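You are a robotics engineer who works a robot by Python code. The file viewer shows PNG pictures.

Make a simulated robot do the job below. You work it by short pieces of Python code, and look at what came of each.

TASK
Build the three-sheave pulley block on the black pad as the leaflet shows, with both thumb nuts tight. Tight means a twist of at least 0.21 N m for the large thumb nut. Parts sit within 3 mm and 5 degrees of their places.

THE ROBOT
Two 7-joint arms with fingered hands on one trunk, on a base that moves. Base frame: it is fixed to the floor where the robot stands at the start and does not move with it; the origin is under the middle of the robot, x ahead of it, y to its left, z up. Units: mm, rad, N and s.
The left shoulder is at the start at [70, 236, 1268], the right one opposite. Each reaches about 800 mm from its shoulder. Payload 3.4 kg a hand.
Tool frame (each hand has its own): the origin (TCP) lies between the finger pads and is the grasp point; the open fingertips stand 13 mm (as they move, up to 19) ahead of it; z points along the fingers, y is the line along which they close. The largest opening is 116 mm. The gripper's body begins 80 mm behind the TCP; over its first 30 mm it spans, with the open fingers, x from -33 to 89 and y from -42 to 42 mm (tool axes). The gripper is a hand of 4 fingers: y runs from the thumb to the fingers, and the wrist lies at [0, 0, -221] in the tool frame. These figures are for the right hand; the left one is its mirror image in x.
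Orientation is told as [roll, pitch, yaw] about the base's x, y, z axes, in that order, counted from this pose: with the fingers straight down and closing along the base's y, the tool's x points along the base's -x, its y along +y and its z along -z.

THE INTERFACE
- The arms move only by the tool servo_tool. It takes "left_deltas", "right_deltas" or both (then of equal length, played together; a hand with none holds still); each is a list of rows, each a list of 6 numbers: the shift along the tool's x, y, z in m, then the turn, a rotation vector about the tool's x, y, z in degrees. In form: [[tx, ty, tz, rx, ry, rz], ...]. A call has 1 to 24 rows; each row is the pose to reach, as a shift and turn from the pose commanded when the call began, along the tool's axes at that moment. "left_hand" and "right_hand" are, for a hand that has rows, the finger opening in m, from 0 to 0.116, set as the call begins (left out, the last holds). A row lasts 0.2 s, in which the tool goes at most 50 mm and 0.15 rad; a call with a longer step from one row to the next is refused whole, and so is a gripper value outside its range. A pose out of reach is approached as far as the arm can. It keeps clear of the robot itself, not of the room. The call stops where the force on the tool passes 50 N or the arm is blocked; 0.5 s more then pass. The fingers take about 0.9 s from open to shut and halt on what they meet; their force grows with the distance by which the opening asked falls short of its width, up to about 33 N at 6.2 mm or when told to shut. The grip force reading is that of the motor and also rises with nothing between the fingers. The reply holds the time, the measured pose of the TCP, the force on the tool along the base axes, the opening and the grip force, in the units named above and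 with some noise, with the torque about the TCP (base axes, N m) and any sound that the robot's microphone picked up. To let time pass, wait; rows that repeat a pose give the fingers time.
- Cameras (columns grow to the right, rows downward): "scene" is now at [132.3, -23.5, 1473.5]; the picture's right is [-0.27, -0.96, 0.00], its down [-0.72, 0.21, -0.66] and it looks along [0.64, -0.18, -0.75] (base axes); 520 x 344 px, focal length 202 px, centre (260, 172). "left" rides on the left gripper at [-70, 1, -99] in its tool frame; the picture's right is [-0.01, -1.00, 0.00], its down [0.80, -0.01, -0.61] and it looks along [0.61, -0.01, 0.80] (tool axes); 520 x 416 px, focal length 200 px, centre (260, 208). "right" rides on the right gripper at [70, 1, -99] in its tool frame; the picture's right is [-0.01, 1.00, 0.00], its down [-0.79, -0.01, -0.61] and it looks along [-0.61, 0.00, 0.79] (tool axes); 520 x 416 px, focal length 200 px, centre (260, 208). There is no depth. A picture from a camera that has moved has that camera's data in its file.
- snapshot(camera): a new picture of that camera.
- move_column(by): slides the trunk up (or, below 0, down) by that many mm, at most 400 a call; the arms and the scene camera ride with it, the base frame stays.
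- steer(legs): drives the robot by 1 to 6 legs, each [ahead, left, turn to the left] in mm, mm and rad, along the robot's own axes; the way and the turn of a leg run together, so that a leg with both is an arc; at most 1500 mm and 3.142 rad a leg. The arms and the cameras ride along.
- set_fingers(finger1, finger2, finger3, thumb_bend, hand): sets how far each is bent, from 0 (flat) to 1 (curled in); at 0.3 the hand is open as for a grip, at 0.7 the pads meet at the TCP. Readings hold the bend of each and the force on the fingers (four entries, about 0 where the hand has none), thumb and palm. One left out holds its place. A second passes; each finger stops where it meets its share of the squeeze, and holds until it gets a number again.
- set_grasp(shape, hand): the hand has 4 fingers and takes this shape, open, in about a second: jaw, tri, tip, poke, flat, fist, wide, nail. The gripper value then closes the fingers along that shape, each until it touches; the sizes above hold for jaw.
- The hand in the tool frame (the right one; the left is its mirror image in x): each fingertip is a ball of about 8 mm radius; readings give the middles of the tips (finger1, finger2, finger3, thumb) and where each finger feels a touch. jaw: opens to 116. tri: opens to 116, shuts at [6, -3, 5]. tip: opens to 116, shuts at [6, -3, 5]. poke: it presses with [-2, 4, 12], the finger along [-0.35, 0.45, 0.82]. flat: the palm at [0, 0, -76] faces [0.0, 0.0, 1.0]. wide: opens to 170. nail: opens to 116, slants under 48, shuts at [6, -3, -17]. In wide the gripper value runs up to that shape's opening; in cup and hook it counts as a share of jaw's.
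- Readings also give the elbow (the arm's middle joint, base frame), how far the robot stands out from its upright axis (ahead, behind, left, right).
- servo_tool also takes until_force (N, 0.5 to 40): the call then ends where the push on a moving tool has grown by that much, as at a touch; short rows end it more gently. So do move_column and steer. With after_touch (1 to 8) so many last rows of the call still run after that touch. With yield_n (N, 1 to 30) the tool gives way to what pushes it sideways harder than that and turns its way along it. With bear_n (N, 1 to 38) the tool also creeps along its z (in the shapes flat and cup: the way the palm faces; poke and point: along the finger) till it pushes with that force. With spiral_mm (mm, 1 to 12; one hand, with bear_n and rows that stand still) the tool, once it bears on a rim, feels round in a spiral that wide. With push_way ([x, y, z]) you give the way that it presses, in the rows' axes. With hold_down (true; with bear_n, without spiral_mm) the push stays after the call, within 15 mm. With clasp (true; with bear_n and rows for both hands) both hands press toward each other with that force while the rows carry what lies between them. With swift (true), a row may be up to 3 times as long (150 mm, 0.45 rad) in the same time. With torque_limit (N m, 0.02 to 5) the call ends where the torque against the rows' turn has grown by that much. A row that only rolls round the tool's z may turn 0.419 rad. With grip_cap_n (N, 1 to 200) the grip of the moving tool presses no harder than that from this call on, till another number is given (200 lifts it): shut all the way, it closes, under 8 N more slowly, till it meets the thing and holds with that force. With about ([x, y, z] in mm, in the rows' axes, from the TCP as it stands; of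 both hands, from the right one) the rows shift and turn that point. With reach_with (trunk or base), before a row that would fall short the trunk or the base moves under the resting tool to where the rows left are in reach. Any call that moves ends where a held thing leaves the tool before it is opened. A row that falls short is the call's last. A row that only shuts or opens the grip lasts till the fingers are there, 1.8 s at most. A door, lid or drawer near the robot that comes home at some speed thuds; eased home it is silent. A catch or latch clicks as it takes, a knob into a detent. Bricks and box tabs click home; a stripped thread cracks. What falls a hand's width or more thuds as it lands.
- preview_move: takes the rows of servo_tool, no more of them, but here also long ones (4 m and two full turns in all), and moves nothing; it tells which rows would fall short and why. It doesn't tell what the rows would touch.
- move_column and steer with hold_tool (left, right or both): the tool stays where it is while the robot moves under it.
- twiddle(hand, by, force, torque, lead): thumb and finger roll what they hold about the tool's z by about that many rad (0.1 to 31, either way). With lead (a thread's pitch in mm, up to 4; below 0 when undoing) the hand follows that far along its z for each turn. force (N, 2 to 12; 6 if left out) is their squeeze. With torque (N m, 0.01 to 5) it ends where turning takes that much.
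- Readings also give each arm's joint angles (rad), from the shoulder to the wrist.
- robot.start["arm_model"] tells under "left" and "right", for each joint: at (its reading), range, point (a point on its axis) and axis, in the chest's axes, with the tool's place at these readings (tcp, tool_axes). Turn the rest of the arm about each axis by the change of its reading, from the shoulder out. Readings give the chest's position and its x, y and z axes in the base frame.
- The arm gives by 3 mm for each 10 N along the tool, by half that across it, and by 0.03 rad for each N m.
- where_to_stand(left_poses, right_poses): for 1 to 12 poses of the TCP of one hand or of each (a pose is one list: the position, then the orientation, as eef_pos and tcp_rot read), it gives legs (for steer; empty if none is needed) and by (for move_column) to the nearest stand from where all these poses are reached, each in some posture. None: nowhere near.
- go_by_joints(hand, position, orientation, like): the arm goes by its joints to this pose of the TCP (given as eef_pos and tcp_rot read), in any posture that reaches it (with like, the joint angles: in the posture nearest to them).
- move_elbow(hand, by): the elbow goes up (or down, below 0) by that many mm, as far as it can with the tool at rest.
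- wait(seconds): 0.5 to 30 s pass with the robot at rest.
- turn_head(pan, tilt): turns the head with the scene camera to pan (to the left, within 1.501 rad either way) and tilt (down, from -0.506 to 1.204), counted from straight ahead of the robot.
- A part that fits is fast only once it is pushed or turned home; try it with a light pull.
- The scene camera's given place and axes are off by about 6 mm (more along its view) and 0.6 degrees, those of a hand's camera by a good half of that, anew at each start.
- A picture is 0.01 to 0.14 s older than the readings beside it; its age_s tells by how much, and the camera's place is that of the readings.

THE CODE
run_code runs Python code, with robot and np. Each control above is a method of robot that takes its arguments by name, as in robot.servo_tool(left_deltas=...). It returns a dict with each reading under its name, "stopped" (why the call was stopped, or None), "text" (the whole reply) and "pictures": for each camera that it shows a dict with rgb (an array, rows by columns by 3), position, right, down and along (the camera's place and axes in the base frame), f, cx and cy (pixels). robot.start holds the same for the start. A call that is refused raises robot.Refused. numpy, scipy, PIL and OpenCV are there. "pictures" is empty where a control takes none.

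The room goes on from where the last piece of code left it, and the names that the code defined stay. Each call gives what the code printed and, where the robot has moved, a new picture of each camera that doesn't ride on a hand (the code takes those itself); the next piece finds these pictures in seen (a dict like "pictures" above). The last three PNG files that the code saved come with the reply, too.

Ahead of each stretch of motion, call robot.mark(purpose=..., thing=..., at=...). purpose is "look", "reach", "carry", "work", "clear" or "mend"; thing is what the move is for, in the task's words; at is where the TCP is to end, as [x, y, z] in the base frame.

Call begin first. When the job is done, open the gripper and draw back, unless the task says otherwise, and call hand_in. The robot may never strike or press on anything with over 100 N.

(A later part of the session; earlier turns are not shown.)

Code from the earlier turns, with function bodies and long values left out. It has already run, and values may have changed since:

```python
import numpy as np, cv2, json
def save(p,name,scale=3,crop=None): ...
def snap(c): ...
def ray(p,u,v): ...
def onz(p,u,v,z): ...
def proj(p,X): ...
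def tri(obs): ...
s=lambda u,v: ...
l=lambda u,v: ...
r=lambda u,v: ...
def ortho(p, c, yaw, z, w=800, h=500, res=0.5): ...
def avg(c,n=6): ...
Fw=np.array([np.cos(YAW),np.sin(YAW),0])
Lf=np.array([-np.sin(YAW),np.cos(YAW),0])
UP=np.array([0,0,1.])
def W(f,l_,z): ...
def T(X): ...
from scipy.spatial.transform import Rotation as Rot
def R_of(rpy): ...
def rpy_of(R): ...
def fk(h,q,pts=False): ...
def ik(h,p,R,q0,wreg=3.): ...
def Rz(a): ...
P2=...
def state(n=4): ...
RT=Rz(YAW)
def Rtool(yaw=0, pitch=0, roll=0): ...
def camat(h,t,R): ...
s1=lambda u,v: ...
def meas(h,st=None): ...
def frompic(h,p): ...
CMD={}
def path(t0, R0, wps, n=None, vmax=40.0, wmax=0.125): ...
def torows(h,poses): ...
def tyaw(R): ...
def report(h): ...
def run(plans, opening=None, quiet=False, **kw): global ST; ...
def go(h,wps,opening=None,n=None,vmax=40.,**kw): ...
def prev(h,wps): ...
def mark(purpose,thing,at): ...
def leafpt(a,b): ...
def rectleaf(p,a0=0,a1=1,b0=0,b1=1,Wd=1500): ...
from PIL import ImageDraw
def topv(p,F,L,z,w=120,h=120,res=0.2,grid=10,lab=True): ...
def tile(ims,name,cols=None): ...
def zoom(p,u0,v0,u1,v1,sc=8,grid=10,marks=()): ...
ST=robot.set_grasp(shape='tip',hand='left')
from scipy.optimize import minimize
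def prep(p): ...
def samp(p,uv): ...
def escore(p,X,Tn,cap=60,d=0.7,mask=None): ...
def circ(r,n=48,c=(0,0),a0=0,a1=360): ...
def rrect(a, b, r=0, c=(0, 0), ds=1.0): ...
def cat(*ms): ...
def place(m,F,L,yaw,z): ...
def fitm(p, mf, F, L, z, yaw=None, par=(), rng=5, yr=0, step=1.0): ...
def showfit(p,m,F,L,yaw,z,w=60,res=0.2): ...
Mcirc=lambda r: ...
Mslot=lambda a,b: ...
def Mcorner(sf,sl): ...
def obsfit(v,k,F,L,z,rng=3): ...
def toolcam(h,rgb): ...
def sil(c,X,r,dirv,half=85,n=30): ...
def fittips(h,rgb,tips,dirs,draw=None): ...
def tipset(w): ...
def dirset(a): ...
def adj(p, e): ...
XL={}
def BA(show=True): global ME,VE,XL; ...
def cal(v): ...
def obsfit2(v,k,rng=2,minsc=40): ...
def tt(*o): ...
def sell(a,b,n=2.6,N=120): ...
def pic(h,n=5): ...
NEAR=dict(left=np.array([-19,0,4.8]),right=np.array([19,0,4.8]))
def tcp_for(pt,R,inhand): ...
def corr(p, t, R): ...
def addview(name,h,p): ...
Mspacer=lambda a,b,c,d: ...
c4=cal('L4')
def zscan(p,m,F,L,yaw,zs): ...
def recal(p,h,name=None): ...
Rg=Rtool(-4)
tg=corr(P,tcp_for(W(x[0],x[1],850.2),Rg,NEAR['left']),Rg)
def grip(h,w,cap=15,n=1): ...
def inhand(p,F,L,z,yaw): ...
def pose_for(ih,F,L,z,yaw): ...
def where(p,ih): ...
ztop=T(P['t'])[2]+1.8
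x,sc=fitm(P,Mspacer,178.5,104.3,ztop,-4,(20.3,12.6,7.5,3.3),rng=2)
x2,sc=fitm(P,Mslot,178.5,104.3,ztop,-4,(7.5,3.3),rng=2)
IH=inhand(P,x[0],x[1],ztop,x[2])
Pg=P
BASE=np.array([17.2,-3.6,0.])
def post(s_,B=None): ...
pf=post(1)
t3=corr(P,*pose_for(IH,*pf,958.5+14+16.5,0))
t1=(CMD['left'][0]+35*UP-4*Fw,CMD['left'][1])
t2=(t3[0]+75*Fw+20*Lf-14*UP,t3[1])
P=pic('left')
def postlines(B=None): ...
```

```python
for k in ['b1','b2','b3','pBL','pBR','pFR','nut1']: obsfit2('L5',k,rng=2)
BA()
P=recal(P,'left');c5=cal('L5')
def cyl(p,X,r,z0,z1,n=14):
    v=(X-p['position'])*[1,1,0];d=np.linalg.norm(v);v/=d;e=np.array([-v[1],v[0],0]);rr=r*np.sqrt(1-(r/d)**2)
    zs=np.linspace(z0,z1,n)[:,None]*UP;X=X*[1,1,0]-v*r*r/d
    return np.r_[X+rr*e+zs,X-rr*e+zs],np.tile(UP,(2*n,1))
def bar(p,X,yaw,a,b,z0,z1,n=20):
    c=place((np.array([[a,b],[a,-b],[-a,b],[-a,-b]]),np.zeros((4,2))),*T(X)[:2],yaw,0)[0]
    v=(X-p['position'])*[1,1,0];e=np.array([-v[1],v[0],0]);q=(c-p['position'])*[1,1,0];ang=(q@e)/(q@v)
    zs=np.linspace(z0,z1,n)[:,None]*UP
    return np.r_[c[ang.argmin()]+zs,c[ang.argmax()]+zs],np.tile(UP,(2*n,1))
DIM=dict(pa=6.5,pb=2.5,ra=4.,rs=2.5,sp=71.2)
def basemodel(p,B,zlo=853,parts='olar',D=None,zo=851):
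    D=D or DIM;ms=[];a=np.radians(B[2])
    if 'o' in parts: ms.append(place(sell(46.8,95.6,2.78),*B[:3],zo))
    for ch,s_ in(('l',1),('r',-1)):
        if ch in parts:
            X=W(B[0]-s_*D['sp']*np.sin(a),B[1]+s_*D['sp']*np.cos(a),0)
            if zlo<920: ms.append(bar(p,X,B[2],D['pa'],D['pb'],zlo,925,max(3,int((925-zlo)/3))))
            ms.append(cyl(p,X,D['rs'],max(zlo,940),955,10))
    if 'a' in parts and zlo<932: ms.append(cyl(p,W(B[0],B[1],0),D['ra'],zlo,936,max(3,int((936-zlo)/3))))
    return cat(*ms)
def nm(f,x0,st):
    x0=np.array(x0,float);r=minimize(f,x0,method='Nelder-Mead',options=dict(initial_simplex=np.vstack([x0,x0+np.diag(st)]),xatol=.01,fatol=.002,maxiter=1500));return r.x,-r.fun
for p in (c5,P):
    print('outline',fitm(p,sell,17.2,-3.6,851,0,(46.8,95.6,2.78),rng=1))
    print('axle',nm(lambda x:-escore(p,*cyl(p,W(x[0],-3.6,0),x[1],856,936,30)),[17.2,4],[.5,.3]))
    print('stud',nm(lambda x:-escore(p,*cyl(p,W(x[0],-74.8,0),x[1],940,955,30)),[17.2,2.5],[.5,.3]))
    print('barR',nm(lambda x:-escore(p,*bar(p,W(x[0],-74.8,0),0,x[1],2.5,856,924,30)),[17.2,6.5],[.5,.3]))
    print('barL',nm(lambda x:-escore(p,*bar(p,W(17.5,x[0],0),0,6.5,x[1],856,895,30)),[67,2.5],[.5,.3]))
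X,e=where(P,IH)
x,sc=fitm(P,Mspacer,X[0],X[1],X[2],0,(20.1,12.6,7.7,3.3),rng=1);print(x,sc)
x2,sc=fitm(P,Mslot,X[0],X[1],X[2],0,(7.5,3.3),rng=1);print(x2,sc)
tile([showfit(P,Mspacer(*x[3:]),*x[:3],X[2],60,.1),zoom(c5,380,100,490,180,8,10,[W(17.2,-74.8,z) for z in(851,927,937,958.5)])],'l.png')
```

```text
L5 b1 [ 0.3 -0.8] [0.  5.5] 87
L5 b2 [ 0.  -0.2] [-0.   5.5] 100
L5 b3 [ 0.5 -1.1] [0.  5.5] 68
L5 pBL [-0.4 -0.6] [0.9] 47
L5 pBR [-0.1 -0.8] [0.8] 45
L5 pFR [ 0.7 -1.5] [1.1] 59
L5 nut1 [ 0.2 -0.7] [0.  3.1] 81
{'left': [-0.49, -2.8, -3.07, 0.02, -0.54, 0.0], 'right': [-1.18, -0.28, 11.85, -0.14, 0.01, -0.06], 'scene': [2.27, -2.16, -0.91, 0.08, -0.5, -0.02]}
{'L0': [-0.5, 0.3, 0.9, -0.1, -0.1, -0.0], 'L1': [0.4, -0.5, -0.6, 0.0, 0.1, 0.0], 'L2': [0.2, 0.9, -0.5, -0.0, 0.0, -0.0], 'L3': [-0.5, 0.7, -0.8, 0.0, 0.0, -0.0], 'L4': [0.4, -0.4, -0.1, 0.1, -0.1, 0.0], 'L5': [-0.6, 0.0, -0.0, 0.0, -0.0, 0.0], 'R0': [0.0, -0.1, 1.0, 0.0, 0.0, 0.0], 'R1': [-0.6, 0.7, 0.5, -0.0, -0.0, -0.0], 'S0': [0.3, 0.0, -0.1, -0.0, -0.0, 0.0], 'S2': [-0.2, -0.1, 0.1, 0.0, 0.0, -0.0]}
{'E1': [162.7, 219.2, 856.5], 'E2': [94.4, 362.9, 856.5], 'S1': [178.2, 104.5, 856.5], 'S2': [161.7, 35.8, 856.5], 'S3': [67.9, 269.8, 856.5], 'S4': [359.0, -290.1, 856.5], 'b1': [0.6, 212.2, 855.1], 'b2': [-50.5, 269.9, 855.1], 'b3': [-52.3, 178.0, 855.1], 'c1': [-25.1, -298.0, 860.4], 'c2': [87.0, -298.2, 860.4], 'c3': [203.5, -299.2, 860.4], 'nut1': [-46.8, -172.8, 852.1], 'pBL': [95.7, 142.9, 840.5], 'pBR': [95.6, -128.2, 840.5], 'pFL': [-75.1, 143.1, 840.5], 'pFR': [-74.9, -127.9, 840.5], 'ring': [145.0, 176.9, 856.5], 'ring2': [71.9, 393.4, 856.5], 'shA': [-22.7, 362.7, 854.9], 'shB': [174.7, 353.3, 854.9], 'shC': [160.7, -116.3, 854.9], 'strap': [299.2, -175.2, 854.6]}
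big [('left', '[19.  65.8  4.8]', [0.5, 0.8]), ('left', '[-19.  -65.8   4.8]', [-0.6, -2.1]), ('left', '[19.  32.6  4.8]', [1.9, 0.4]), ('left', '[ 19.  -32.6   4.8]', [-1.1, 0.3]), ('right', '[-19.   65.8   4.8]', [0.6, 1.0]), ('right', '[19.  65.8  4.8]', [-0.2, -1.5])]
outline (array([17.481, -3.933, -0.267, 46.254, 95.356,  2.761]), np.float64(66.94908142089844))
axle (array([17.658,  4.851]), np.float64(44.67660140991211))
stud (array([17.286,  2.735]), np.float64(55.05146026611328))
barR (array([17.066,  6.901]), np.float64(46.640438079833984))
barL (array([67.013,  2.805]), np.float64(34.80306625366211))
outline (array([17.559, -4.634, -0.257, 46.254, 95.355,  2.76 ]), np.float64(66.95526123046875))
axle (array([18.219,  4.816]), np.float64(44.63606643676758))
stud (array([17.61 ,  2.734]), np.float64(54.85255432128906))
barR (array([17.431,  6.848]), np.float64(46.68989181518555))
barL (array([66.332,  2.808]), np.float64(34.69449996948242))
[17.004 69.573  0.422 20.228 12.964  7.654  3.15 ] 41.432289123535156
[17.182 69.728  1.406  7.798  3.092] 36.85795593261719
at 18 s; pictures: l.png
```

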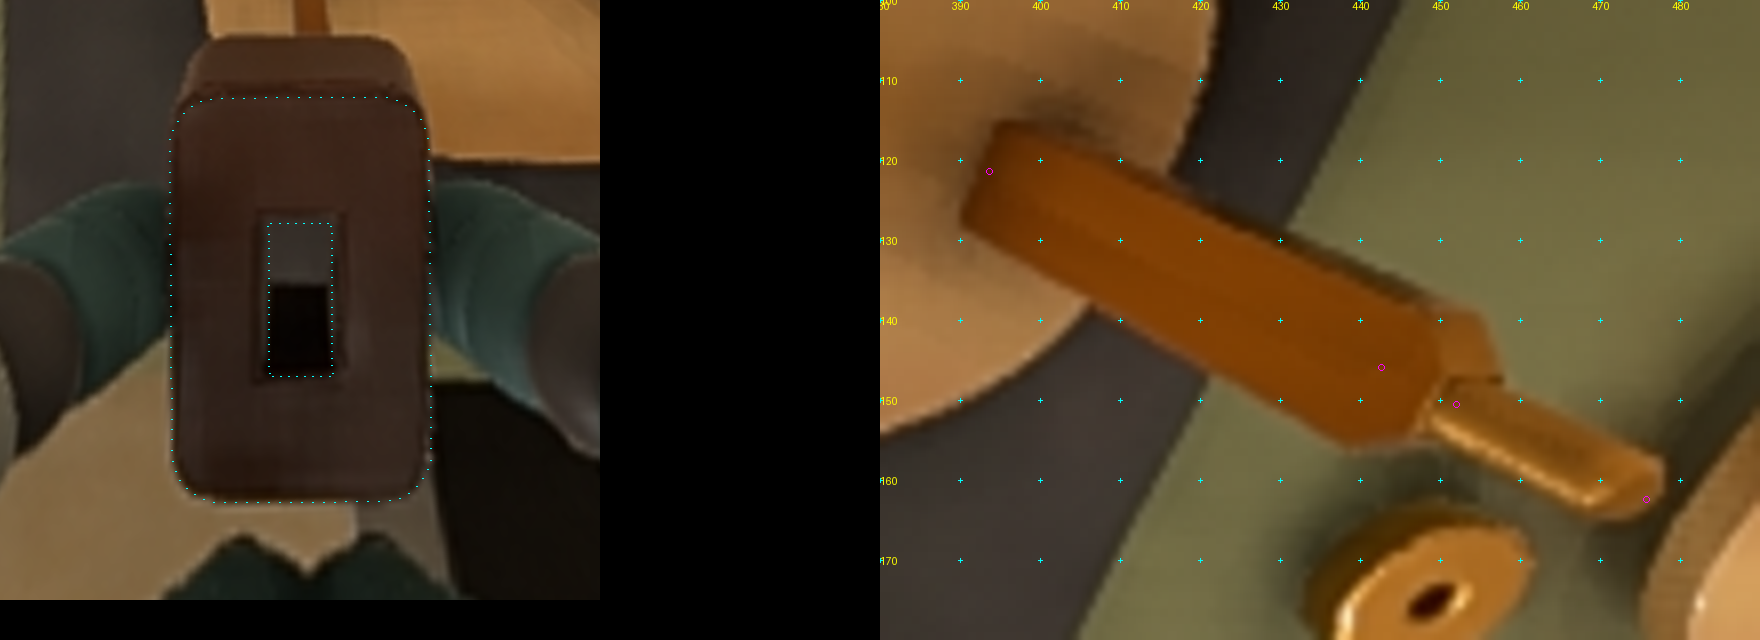

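```python
DIM.update(pa=6.85,pb=2.8,ra=4.8,rs=2.7)
CHK=sell(46.4,95.5,2.77)
from matplotlib.path import Path as MPath
def handmask(p,uv,extra=None):
    # True where the point is not behind the fingers or the held part
    ok=(uv[:,0]>2)&(uv[:,0]<518)&(uv[:,1]>2)&(uv[:,1]<330)
    ok&=~MPath([(120,330),(120,200),(215,155),(315,155),(410,205),(410,330)]).contains_points(uv)
    if extra is not None:
        hull=cv2.convexHull(proj(p,extra).astype(np.float32))
        ok&=np.array([cv2.pointPolygonTest(hull,(float(a),float(b)),True)<-2.5 for a,b in uv])
    return ok
def locbase(p,B=None,zlo=853,zo=851,held=None,parts='olar',rng=3,hm=True,freez=False):
    B=np.array(BASE if B is None else B,float)
    def mod(x):
        ms=[]
        if 'o' in parts: ms.append(place(CHK,*x[:3],zo))
        ms.append(basemodel(p,x,zlo,parts.replace('o','')));X,Tn=cat(*ms)
        return X+(x[3]*UP if len(x)>3 else 0),Tn
    uv=proj(p,mod(B)[0]);ok=handmask(p,uv,held) if hm else (uv[:,0]>2)&(uv[:,0]<518)&(uv[:,1]>2)&(uv[:,1]<414)
    def f(x,d=.7): X,Tn=mod(x);return -escore(p,X[ok],Tn[ok],d=d)
    x0=min(([B[0]+a,B[1]+b,B[2]] for a in np.arange(-rng,rng+.1) for b in np.arange(-rng,rng+.1)),key=lambda x:f(x,1.))
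    x,sc=nm(f,x0+[0]*freez,[.5,.5,.5]+[.5]*freez);print('base',x.round(2),round(sc),'n',ok.sum())
    return x,mod(x)[0][ok]
def hull_of(m,F,L,yaw,z0,z1): return np.r_[place(m,F,L,yaw,z0)[0],place(m,F,L,yaw,z1)[0]]
def dots(p,pts,box=(60,0,520,300),sc=3.4):
    im=zoom(p,*box,sc,0);d=ImageDraw.Draw(im)
    for q in (proj(p,pts)-box[:2])*sc: d.rectangle([q[0]-.6,q[1]-.6,q[0]+.6,q[1]+.6],fill=(0,255,255))
    return im
IH=inhand(P,17.1,69.65,X[2],0.6)
B,pts=locbase(P,held=hull_of(rrect(20.3,13,5),17.1,69.6,0,X[2]-16.5,X[2]),freez=True)
B,pts=locbase(P,held=hull_of(rrect(20.3,13,5),17.1,69.6,0,X[2]-16.5,X[2]))
pf=post(1,B);print(pf)
ta=corr(P,*pose_for(IH,*pf,958.5+5+16.5,B[2]))
go('left',[ta],n=2)
P2=pic('left',3);X,e=where(P2,IH);B2,_=locbase(P2,B,held=hull_of(rrect(20.3,13,5),*X[:2],0,X[2]-16.5,X[2]),rng=2);print('part',X,'post',post(1,B2))
dots(P2,_).save('l.png')
```

```text
Traceback (most recent call last):
  File "code28", line 4, in <module>
    from matplotlib.path import Path as MPath
ModuleNotFoundError: No module named 'matplotlib'
at 18 s; pictures: none, as the robot has not moved
```

```python
def inpoly(poly,uv,m=0):
    poly=np.array(poly,np.float32);return np.array([cv2.pointPolygonTest(poly,(float(a),float(b)),True)>-m for a,b in uv])
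def handmask(p,uv,extra=None):
    ok=(uv[:,0]>2)&(uv[:,0]<518)&(uv[:,1]>2)&(uv[:,1]<330)
    ok&=~inpoly([(120,330),(120,200),(215,155),(315,155),(410,205),(410,330)],uv)
    if extra is not None: ok&=~inpoly(cv2.convexHull(proj(p,extra).astype(np.float32)),uv,2.5)
    return ok
def locbase(p,B=None,zlo=853,zo=851,held=None,parts='olar',rng=3,hm=True,freez=False):
    B=np.array(BASE if B is None else B,float)[:3]
    def mod(x):
        ms=[]
        if 'o' in parts: ms.append(place(CHK,*x[:3],zo))
        if parts!='o': ms.append(basemodel(p,x,zlo,parts.replace('o','')))
        X,Tn=cat(*ms)
        return X+(x[3]*UP if len(x)>3 else 0),Tn
    uv=proj(p,mod(B)[0]);ok=handmask(p,uv,held) if hm else (uv[:,0]>2)&(uv[:,0]<518)&(uv[:,1]>2)&(uv[:,1]<414)
    def f(x,d=.7): X,Tn=mod(x);return -escore(p,X[ok],Tn[ok],d=d)
    x0=min(([B[0]+a,B[1]+b,B[2]] for a in np.arange(-rng,rng+.1) for b in np.arange(-rng,rng+.1)),key=lambda x:f(x,1.))
    x,sc=nm(f,x0+[0]*freez,[.5,.5,.5]+[.5]*freez);print('base',x.round(2),round(sc),'n',ok.sum())
    return x,mod(x)[0][ok]
def hull_of(m,F,L,yaw,z0,z1): return np.r_[place(m,F,L,yaw,z0)[0],place(m,F,L,yaw,z1)[0]]
def dots(p,pts,box=(60,0,520,300),sc=3.4):
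    im=zoom(p,*box,sc,0);d=ImageDraw.Draw(im)
    for q in (proj(p,pts)-box[:2])*sc: d.rectangle([q[0]-.6,q[1]-.6,q[0]+.6,q[1]+.6],fill=(0,255,255))
    return im
IH=inhand(P,17.1,69.65,X[2],0.6)
B,pts=locbase(P,held=hull_of(rrect(20.3,13,5),17.1,69.6,0,X[2]-16.5,X[2]),freez=True)
B,pts=locbase(P,held=hull_of(rrect(20.3,13,5),17.1,69.6,0,X[2]-16.5,X[2]))
pf=post(1,B);print(pf)
assert abs(pf[1]-66.4)<1 and abs(pf[0]-17.8)<1
ta=corr(P,*pose_for(IH,*pf,958.5+4+16.5,B[2]))
go('left',[ta],n=2)
P2=pic('left',3);X,e=where(P2,IH);B2,_=locbase(P2,B,held=hull_of(rrect(20.3,13,5),*X[:2],0,X[2]-16.5,X[2]),rng=2);print('part',X,'post',post(1,B2))
dots(P2,_).save('l.png')
```

```text
base [17.38 -4.75 -0.23 -0.47] 57 n 246
base [17.42 -4.67 -0.24] 57 n 246
[17.713 66.533]
left T [ -1.   66.8 978.8] rpy [ 0.4  0.1 -0.1] meas-cmd [-2.2  2.3  1.2] F [0.3 0.3 0. ] w 19.9 grip 15.0 q [ 1.55  0.66 -1.81  2.3  -1.76  1.4  -0.06] stop: None t 18.6
["left joints allow a turn about the tool's z of: [2.967, -3.142]"]
base [16.07 -3.73 -0.31] 55 n 257
part [ 16.48   67.339 979.143] post [16.457 67.471]
at 19 s; pictures: scene, l.png
```

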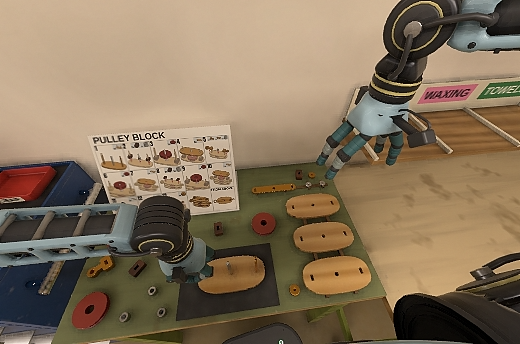

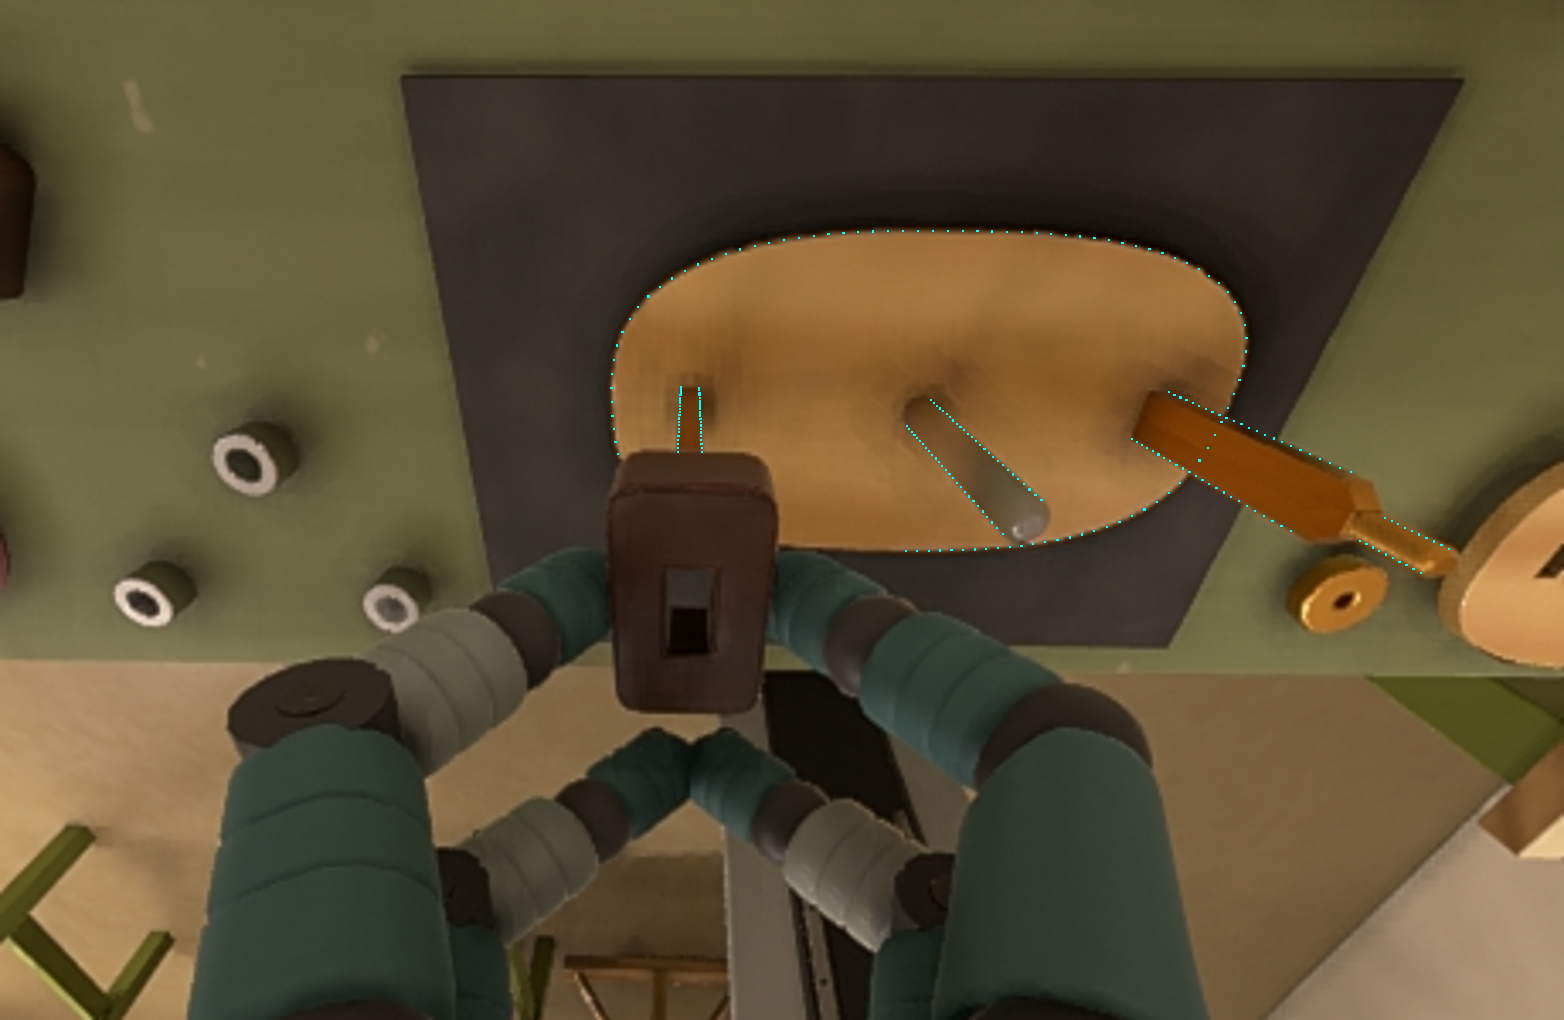

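```python
def down(h,d,f=4,step=8,**kw):
    n=int(np.ceil(abs(d)/step));t,R=CMD[h]
    return run({h:[(t-UP*d*(i+1)/n,R) for i in range(n)]},until_force=f,**kw)
down('left',T(P2['t'])[2]-885.5)
P3=pic('left',3);print(where(P3,IH));save(P3,'l.png',3)
```

```text
left T [ -0.8  66.2 950.7] rpy [ 0.3  0.2 -0.2] meas-cmd [0. 0. 0.] F [-0.6  1.6  0.2] w 17.9 grip 14.8 q [ 1.49  0.64 -1.86  2.26 -1.83  1.36 -0.06] stop: stopped in row 5 (left hand): the force on the tool changed by as much as was asked; the commanded pose now lies on the row's line, as far along as the tool got t 20.6
["left joints allow a turn about the tool's z of: [2.967, -3.142]", "stopped in row 5 (left hand): the force on the tool changed by as much as was asked; the commanded pose now lies on the row's line, as far along as the tool got"]
(array([ 18.095,  67.235, 951.383]), array([ 0.162,  0.336, -0.261]))
at 21 s; pictures: scene, l.png
```

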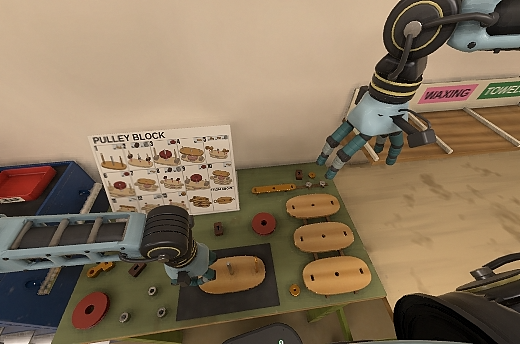

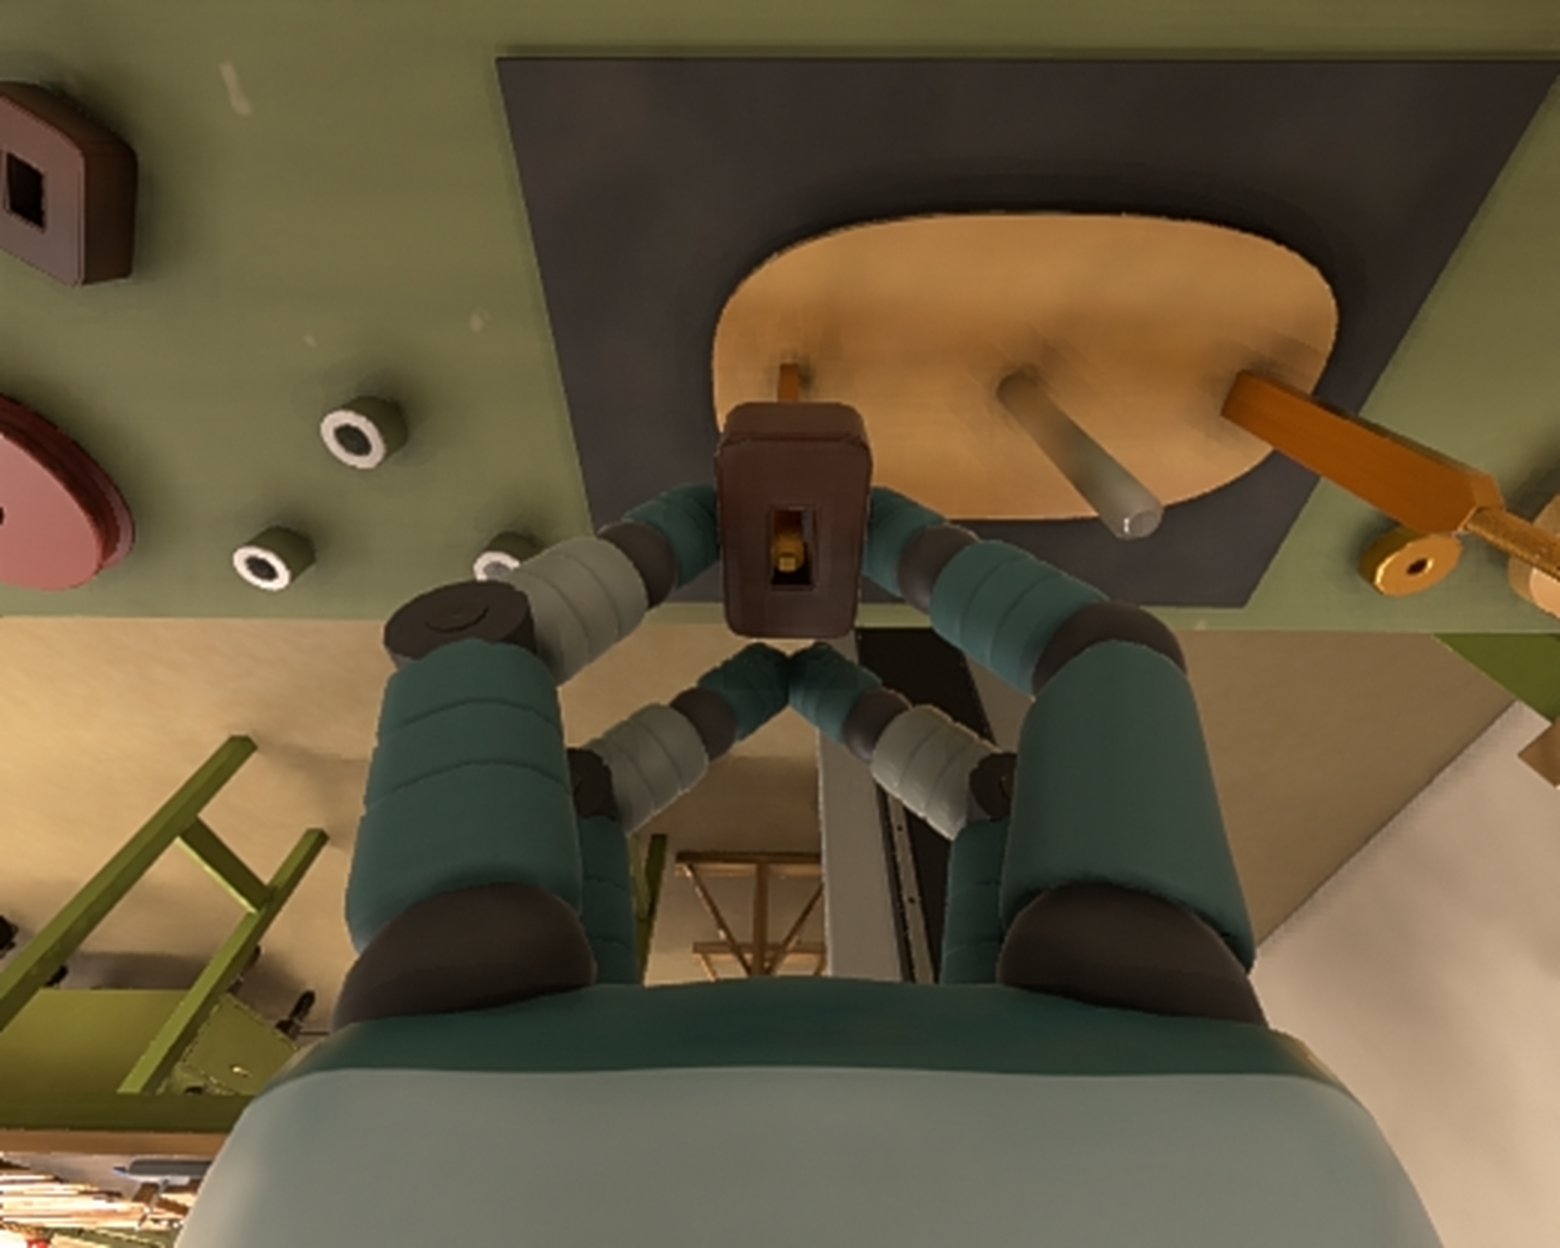

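```python
print(ST['left_fingertips'],ST['left_finger forces'],Pg['tips'].tolist(),P['tips'].tolist(),P2['tips'].tolist())
X,e=where(P3,IH)
x,sc=fitm(P3,Mspacer,X[0],X[1],X[2],0,(20.1,12.9,7.7,3.2),rng=1);print(x,sc)
B3,pts=locbase(P3,held=hull_of(rrect(20.3,13,5),*X[:2],0,X[2]-16.5,X[2]),rng=2);print(post(1,B3))
tile([zoom(P2,225,125,305,225,8),zoom(P3,225,125,305,225,8)],'l.png')
```

```text
[[-18.6, 17.8, 3.7], [19.2, 5.1, 0.3], [18.1, -6.7, 0.4], [-18.9, -14.5, 3.6]] [13.5, 0.0, 0.1, 0.1, 11.8, 0.0] [[-18.6, 17.8, 3.7], [18.7, 6.8, -1.1], [18.8, -6.0, -1.0], [-18.5, -18.2, 2.8]] [[-18.6, 17.8, 3.7], [19.2, 5.1, 0.3], [18.1, -6.7, 0.4], [-19.2, -18.0, 4.3]] [[-18.6, 17.8, 3.7], [19.2, 5.1, 0.3], [18.1, -6.7, 0.4], [-19.2, -18.0, 4.3]]
[16.385 66.492 -0.431 21.02  13.39   7.614  3.5  ] 40.54875564575195
base [16.98 -3.54 -0.47] 54 n 222
[17.572 67.66 ]
at 21 s; pictures: l.png
```

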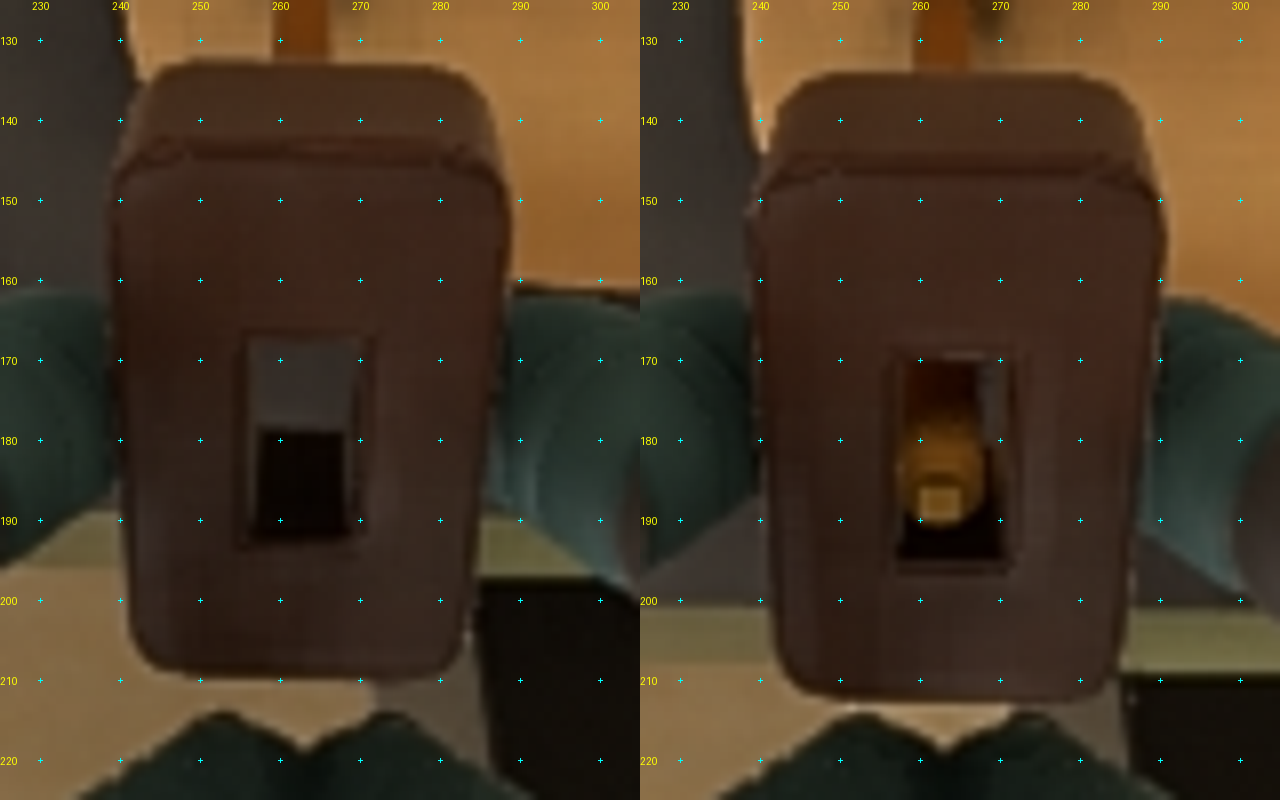

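```python
def seq(h,ds,**kw):
    t,R=CMD[h];return run({h:[(t+RT@np.array(d,float),R) for d in ds]},**kw)
seq('left',[(0,.9,0),(0,.9,-1.5),(0,.9,-3),(0,.9,-5),(0,.9,-7),(0,.9,-9),(0,.9,-12),(0,.9,-15),(0,.9,-18)],until_force=3)
P4=pic('left',3);print(where(P4,IH),ST['left_fingertips']);tile([zoom(P3,225,125,305,225,8),zoom(P4,225,125,305,225,8)],'l.png')
```

```text
left T [ -1.5  65.8 948. ] rpy [ 0.3  0.1 -0.2] meas-cmd [0. 0. 0.] F [ 0.4 -0.1  1.8] w 17.8 grip 15.7 q [ 1.49  0.65 -1.86  2.26 -1.84  1.36 -0.06] stop: stopped in row 6 (left hand): the force on the tool changed by as much as was asked; the commanded pose now lies on the row's line, as far along as the tool got t 22.3
["left joints allow a turn about the tool's z of: [2.967, -3.142]", "stopped in row 6 (left hand): the force on the tool changed by as much as was asked; the commanded pose now lies on the row's line, as far along as the tool got"]
(array([ 18.562,  67.689, 950.415]), array([-0.012,  0.26 , -0.231])) [[-18.7, 17.2, 5.0], [19.2, 5.1, 0.3], [18.1, -6.7, 0.4], [-19.0, -15.7, 4.0]]
at 22 s; pictures: scene, l.png
```

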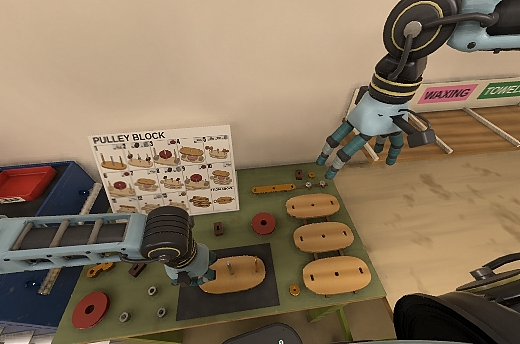

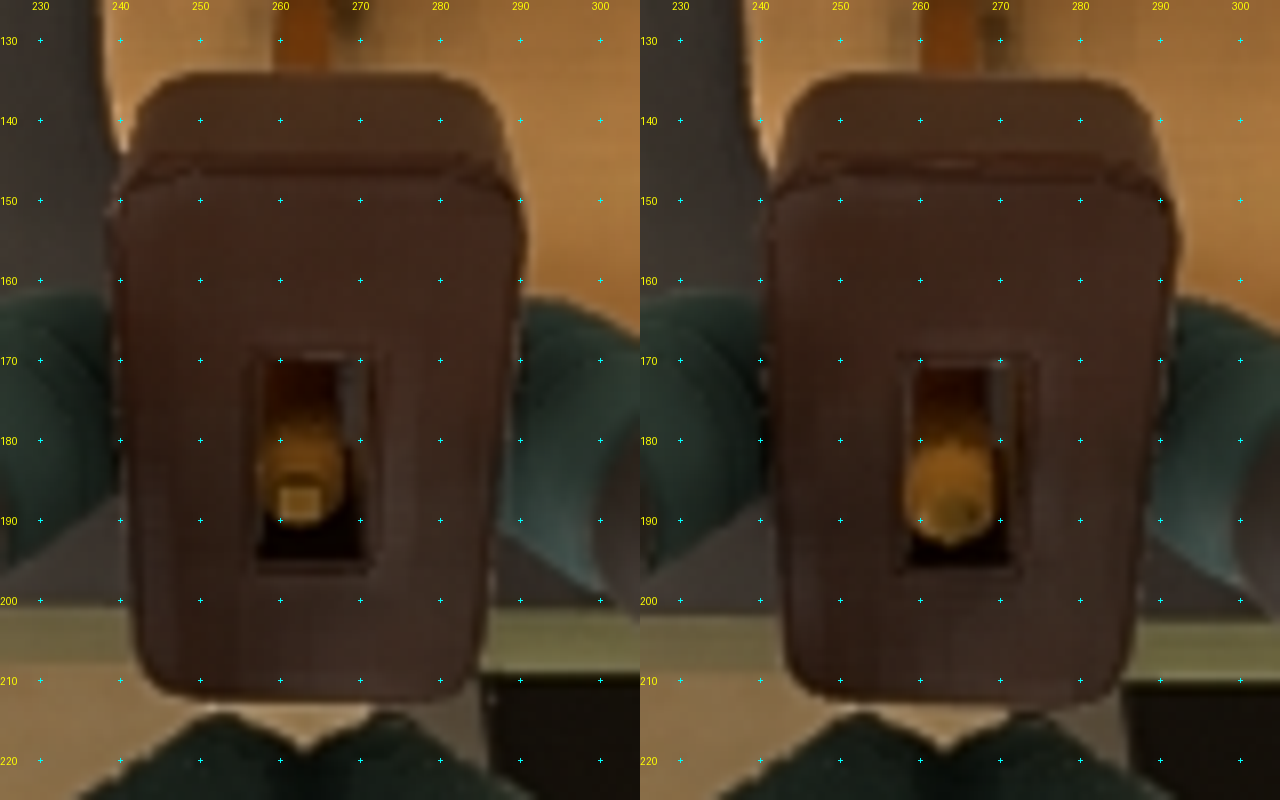

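```python
mark('mend','spacer',CMD['left'][0]+2*UP)
seq('left',[(0,0,1),(0,0,2),(0,0,2)],grip_cap_n=6)
P5=pic('left',3);print(where(P5,IH),ST['left_fingertips'],ST['left_finger forces']);tile([zoom(P4,205,115,325,225,6.5),zoom(P5,205,115,325,225,6.5)],'l.png')
```

```text
left T [ -0.9  67.4 949.6] rpy [ 0.3  0.2 -0.2] meas-cmd [ 0.7  1.6 -0.4] F [-0.4  2.2  0.6] w 16.9 grip 6.3 q [ 1.49  0.65 -1.86  2.26 -1.84  1.36 -0.06] stop: None t 23.5
["left joints allow a turn about the tool's z of: [2.967, -3.142]"]
(array([ 17.901,  67.103, 952.198]), array([ 0.025,  0.462, -0.126])) [[-18.7, 17.2, 5.0], [19.1, 7.8, 0.7], [19.6, -8.6, 1.7], [-19.5, -17.3, 4.0]] [6.4, 0.0, 0.0, 0.1, 4.8, 0.0]
at 23 s; pictures: scene, l.png
```

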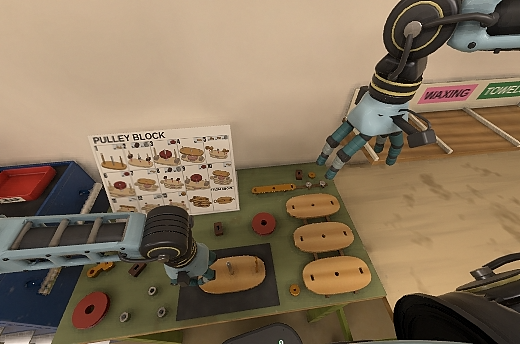

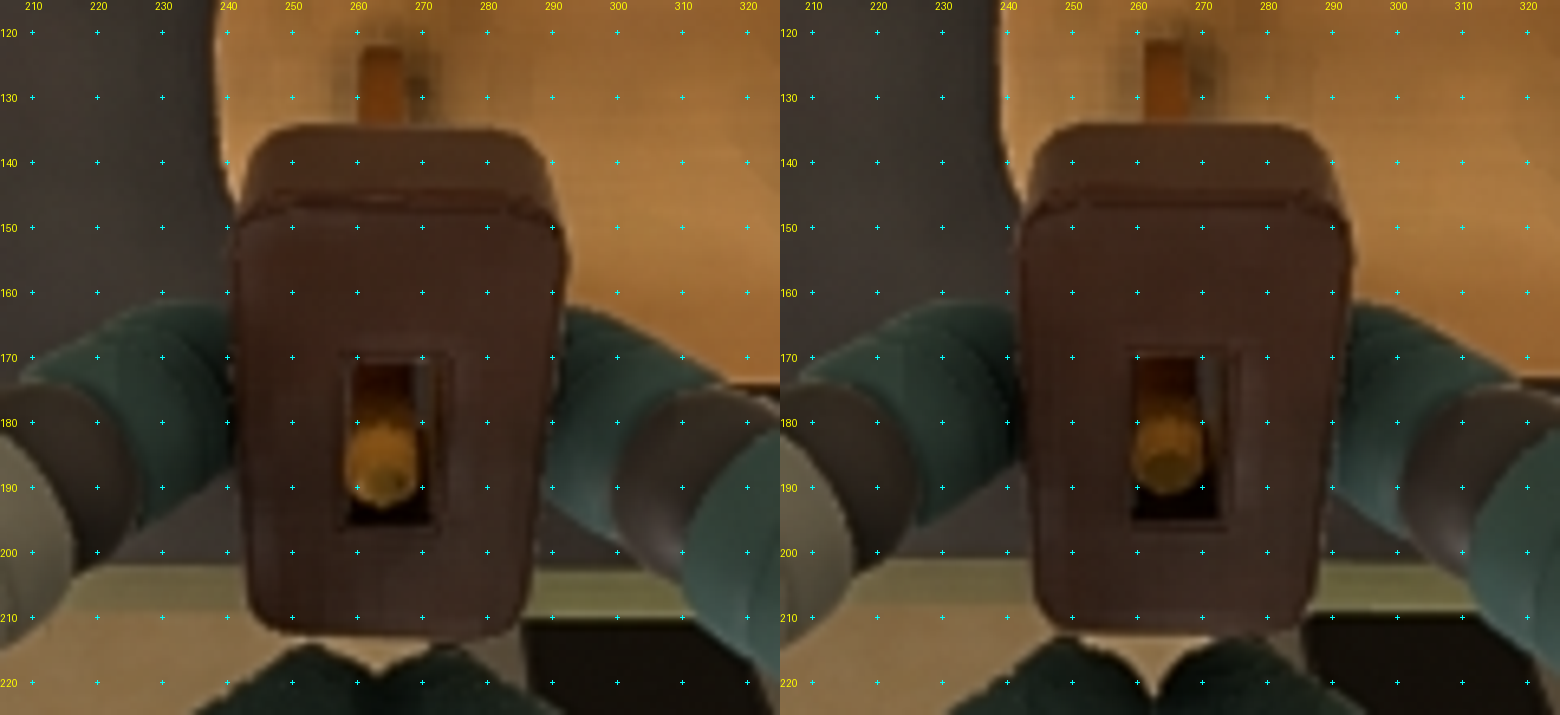

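```python
seq('left',[(0,1.2,0),(0,1.2,0),(0,1.2,0)])
print(ST['text'][:900])
P6=pic('left',3);print(where(P6,IH),ST['left_fingertips'],ST['left_finger forces']);tile([zoom(P5,205,115,325,225,6.5),zoom(P6,205,115,325,225,6.5)],'l.png')
```

```text
left T [ -1.7  67.9 950. ] rpy [ 0.3  0.2 -0.2] meas-cmd [-0.2  0.9  0. ] F [-0.4  0.6 -0.7] w 18.6 grip 5.8 q [ 1.49  0.65 -1.86  2.26 -1.84  1.36 -0.06] stop: None t 24.2
["left joints allow a turn about the tool's z of: [2.967, -3.142]"]
clock: 24.2
left_eef_pos: [609.1, -16.1, 950.0]
left_tcp_rot: [0.005, 0.004, -0.375]
left_ft_force: [-0.2, 0.7, -0.7]
left_mean force: [0.52, 1.03, -0.56]
left_ft_torque: [0.01, 0.01, 0.03]
left_width: 18.6
left_grip_force: 5.8
left_shape: tip
left_bend: [0.64, 0.71, 0.71, 0.63]
left_finger forces: [5.8, 0.1, 0.1, 0.0, 5.2, 0.0]
left_fingertips: [[-18.7, 17.2, 5.0], [19.1, 7.8, 0.7], [18.6, -7.7, 1.1], [-19.5, -17.3, 4.0]]
left_touch: [[-19.0, 11.0, 3.8], -, -, [-18.4, -15.1, 4.2]]
left_joint angles: [1.491, 0.649, -1.857, 2.265, -1.838, 1.365, -0.063]
left_elbow: [668.9, 270.9, 1243.7]
right_eef_pos: [568.8, -383.4, 1195.3]
right_tcp_rot: [0.002, 0.003, -0.228]
right_ft_force: [0.3, 0.8, -0.3]
right_mean force: [-0.31, -0.23, -0.05]
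right_ft_torque: [-0.03, 0.01, 0.0]
right_width: 116.0
right_grip_force: 0.1
right_shape: jaw
right_bend: [0.3, 0.3, 0.3, 0.3]
right_finger forces: [0.1, 0.
(array([ 18.281,  67.793, 952.977]), array([-0.038,  0.329, -0.23 ])) [[-18.7, 17.2, 5.0], [19.1, 7.8, 0.7], [18.6, -7.7, 1.1], [-19.5, -17.3, 4.0]] [5.8, 0.1, 0.1, 0.0, 5.2, 0.0]
at 24 s; pictures: scene, l.png
```

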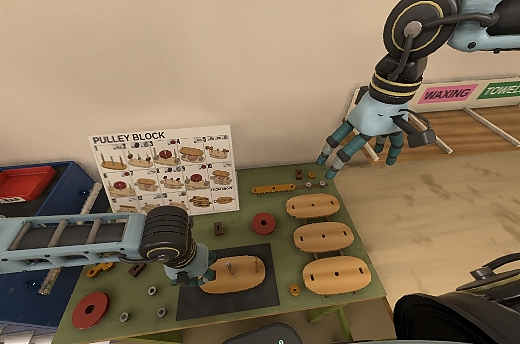

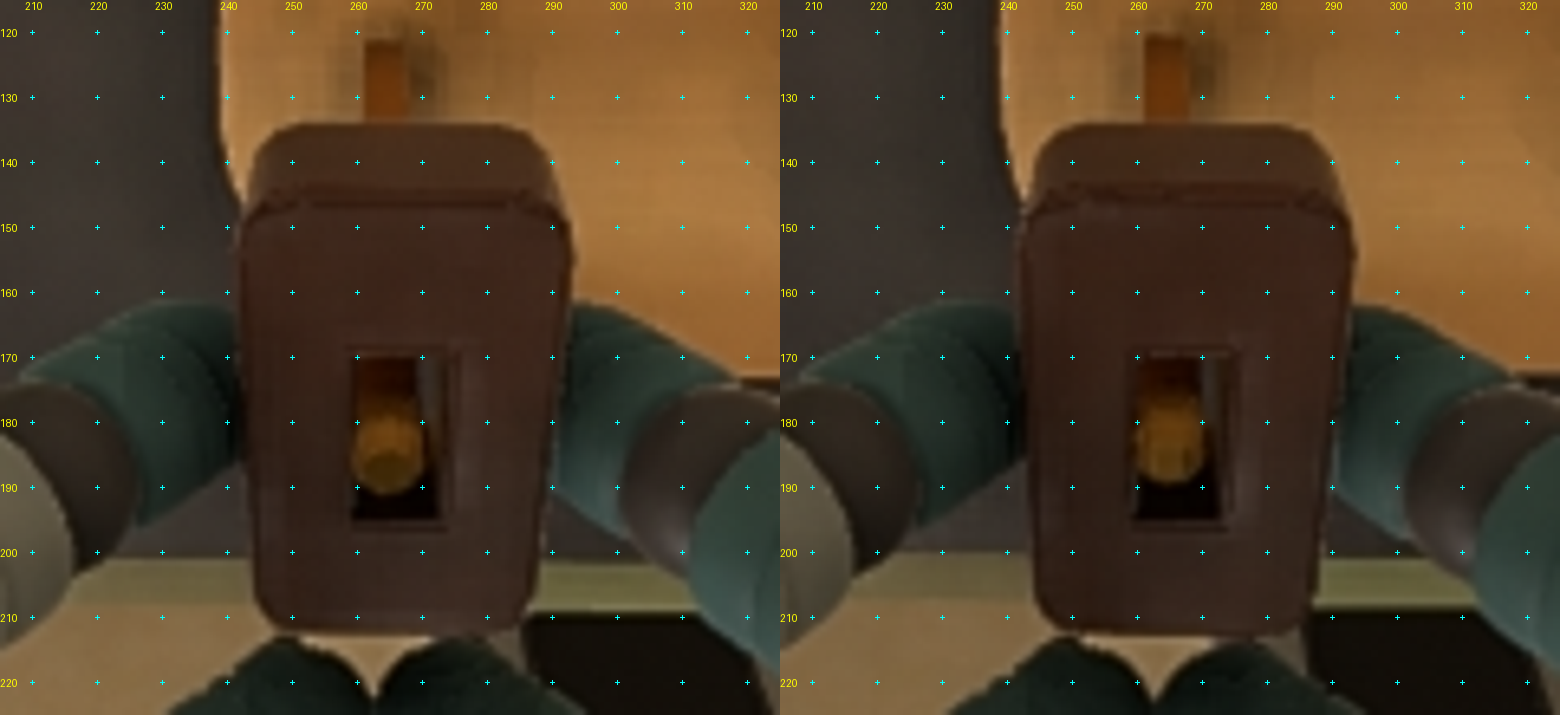

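```python
mark('carry','spacer',pose_for(IH,*post(1),885,0)[0])
seq('left',[(0,.9,0),(0,1.0,-1),(0,1.0,-2.5),(0,1,-4),(0,1,-5.5),(0,1,-7),(0,1,-9),(0,1,-11),(0,1,-14),(0,1,-17),(0,1,-20)],until_force=3)
P7=pic('left',3);print(where(P7,IH),ST['left_fingertips'],ST['left_finger forces'],ST.get('left_touch'));tile([zoom(P6,205,115,325,225,6.5),zoom(P7,205,115,325,225,6.5)],'l.png')
```

```text
left T [ -0.9  68.9 930.4] rpy [ 0.3  0.2 -0.2] meas-cmd [0.6 0.8 0.4] F [-0.9 -0.4 -0.1] w 18.6 grip 6.1 q [ 1.45  0.64 -1.89  2.23 -1.89  1.33 -0.07] stop: None t 27.2
["left joints allow a turn about the tool's z of: [2.967, -3.142]"]
(array([ 19.137,  69.453, 931.642]), array([ 0.117,  0.401, -0.284])) [[-18.7, 17.2, 5.0], [19.1, 7.8, 0.7], [18.7, -8.5, 1.5], [-18.3, -16.5, 4.5]] [5.5, 0.1, 0.1, 0.0, 5.3, 0.1] [[-18.8, 11.3, 4.0], None, None, [-19.7, -15.1, 4.8]]
at 27 s; pictures: scene, l.png
```

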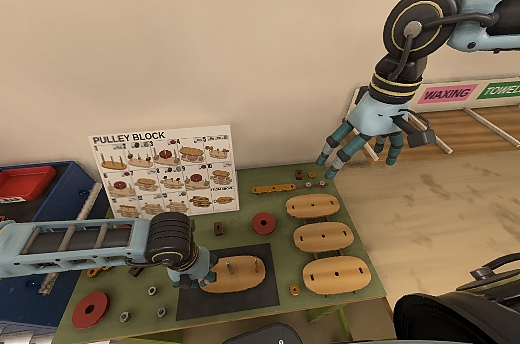

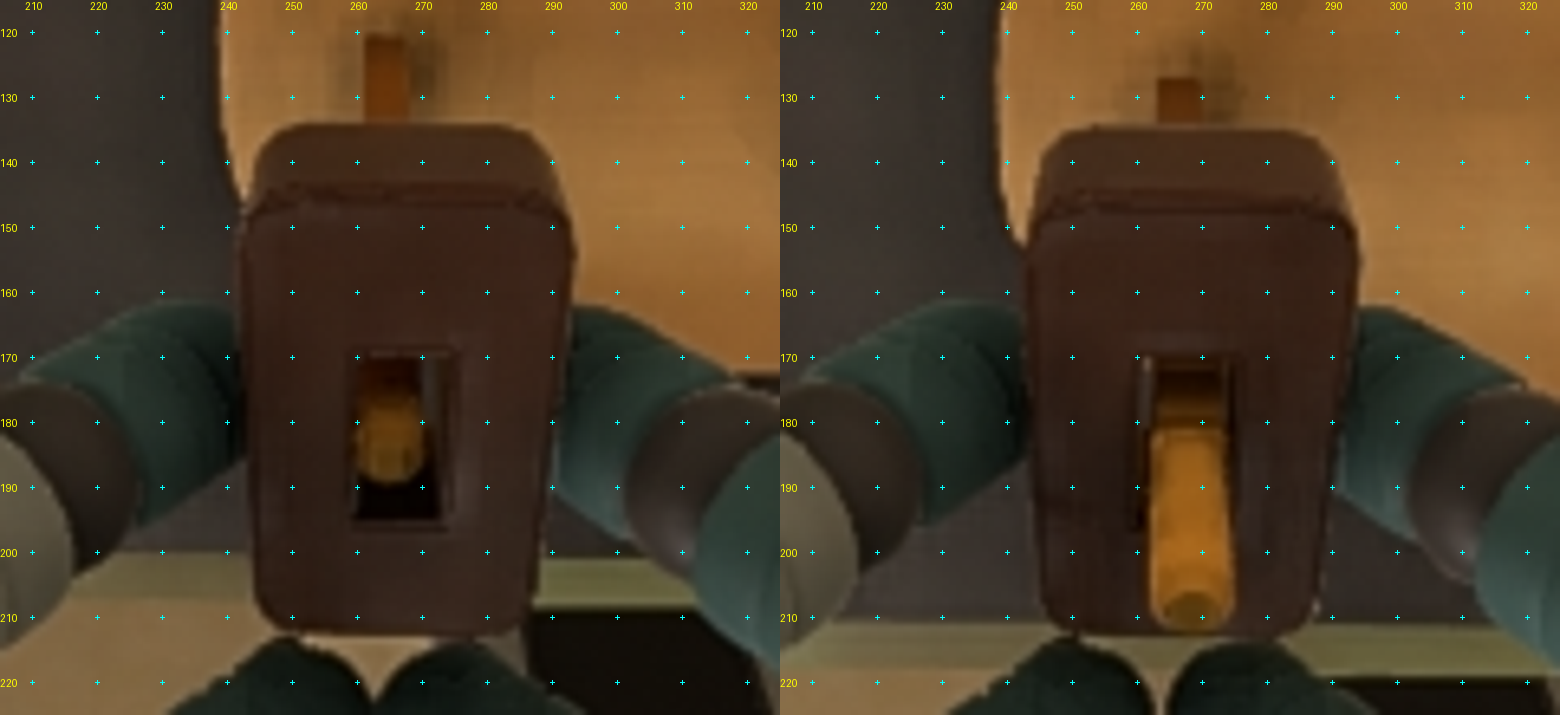

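```python
seq('left',[(0,-.2,-d) for d in (5,10,15,20,25,30,35,39,42,44,45)],until_force=3)
P8=pic('left',3);print(where(P8,IH),ST['left_fingertips'],ST['left_finger forces'],ST.get('left_touch'));save(P8,'l.png',3)
```

```text
left T [ -2.7  68.  884.8] rpy [ 0.3  0.2 -0.2] meas-cmd [-1.2  0.1 -0.2] F [-0.2 -0.3 -0.7] w 18.6 grip 6.4 q [ 1.36  0.61 -1.96  2.15 -2.    1.27 -0.07] stop: None t 29.8
["left joints allow a turn about the tool's z of: [3.142, -3.84]"]
(array([ 18.388,  67.866, 885.878]), array([ 0.135,  0.331, -0.295])) [[-18.7, 17.2, 5.0], [19.1, 7.8, 0.7], [18.7, -8.5, 1.5], [-18.6, -16.6, 3.9]] [5.3, 0.0, 0.0, 0.0, 5.3, 0.1] [[-18.6, 11.3, 4.0], None, None, [-19.4, -14.7, 3.8]]
at 30 s; pictures: scene, l.png
```

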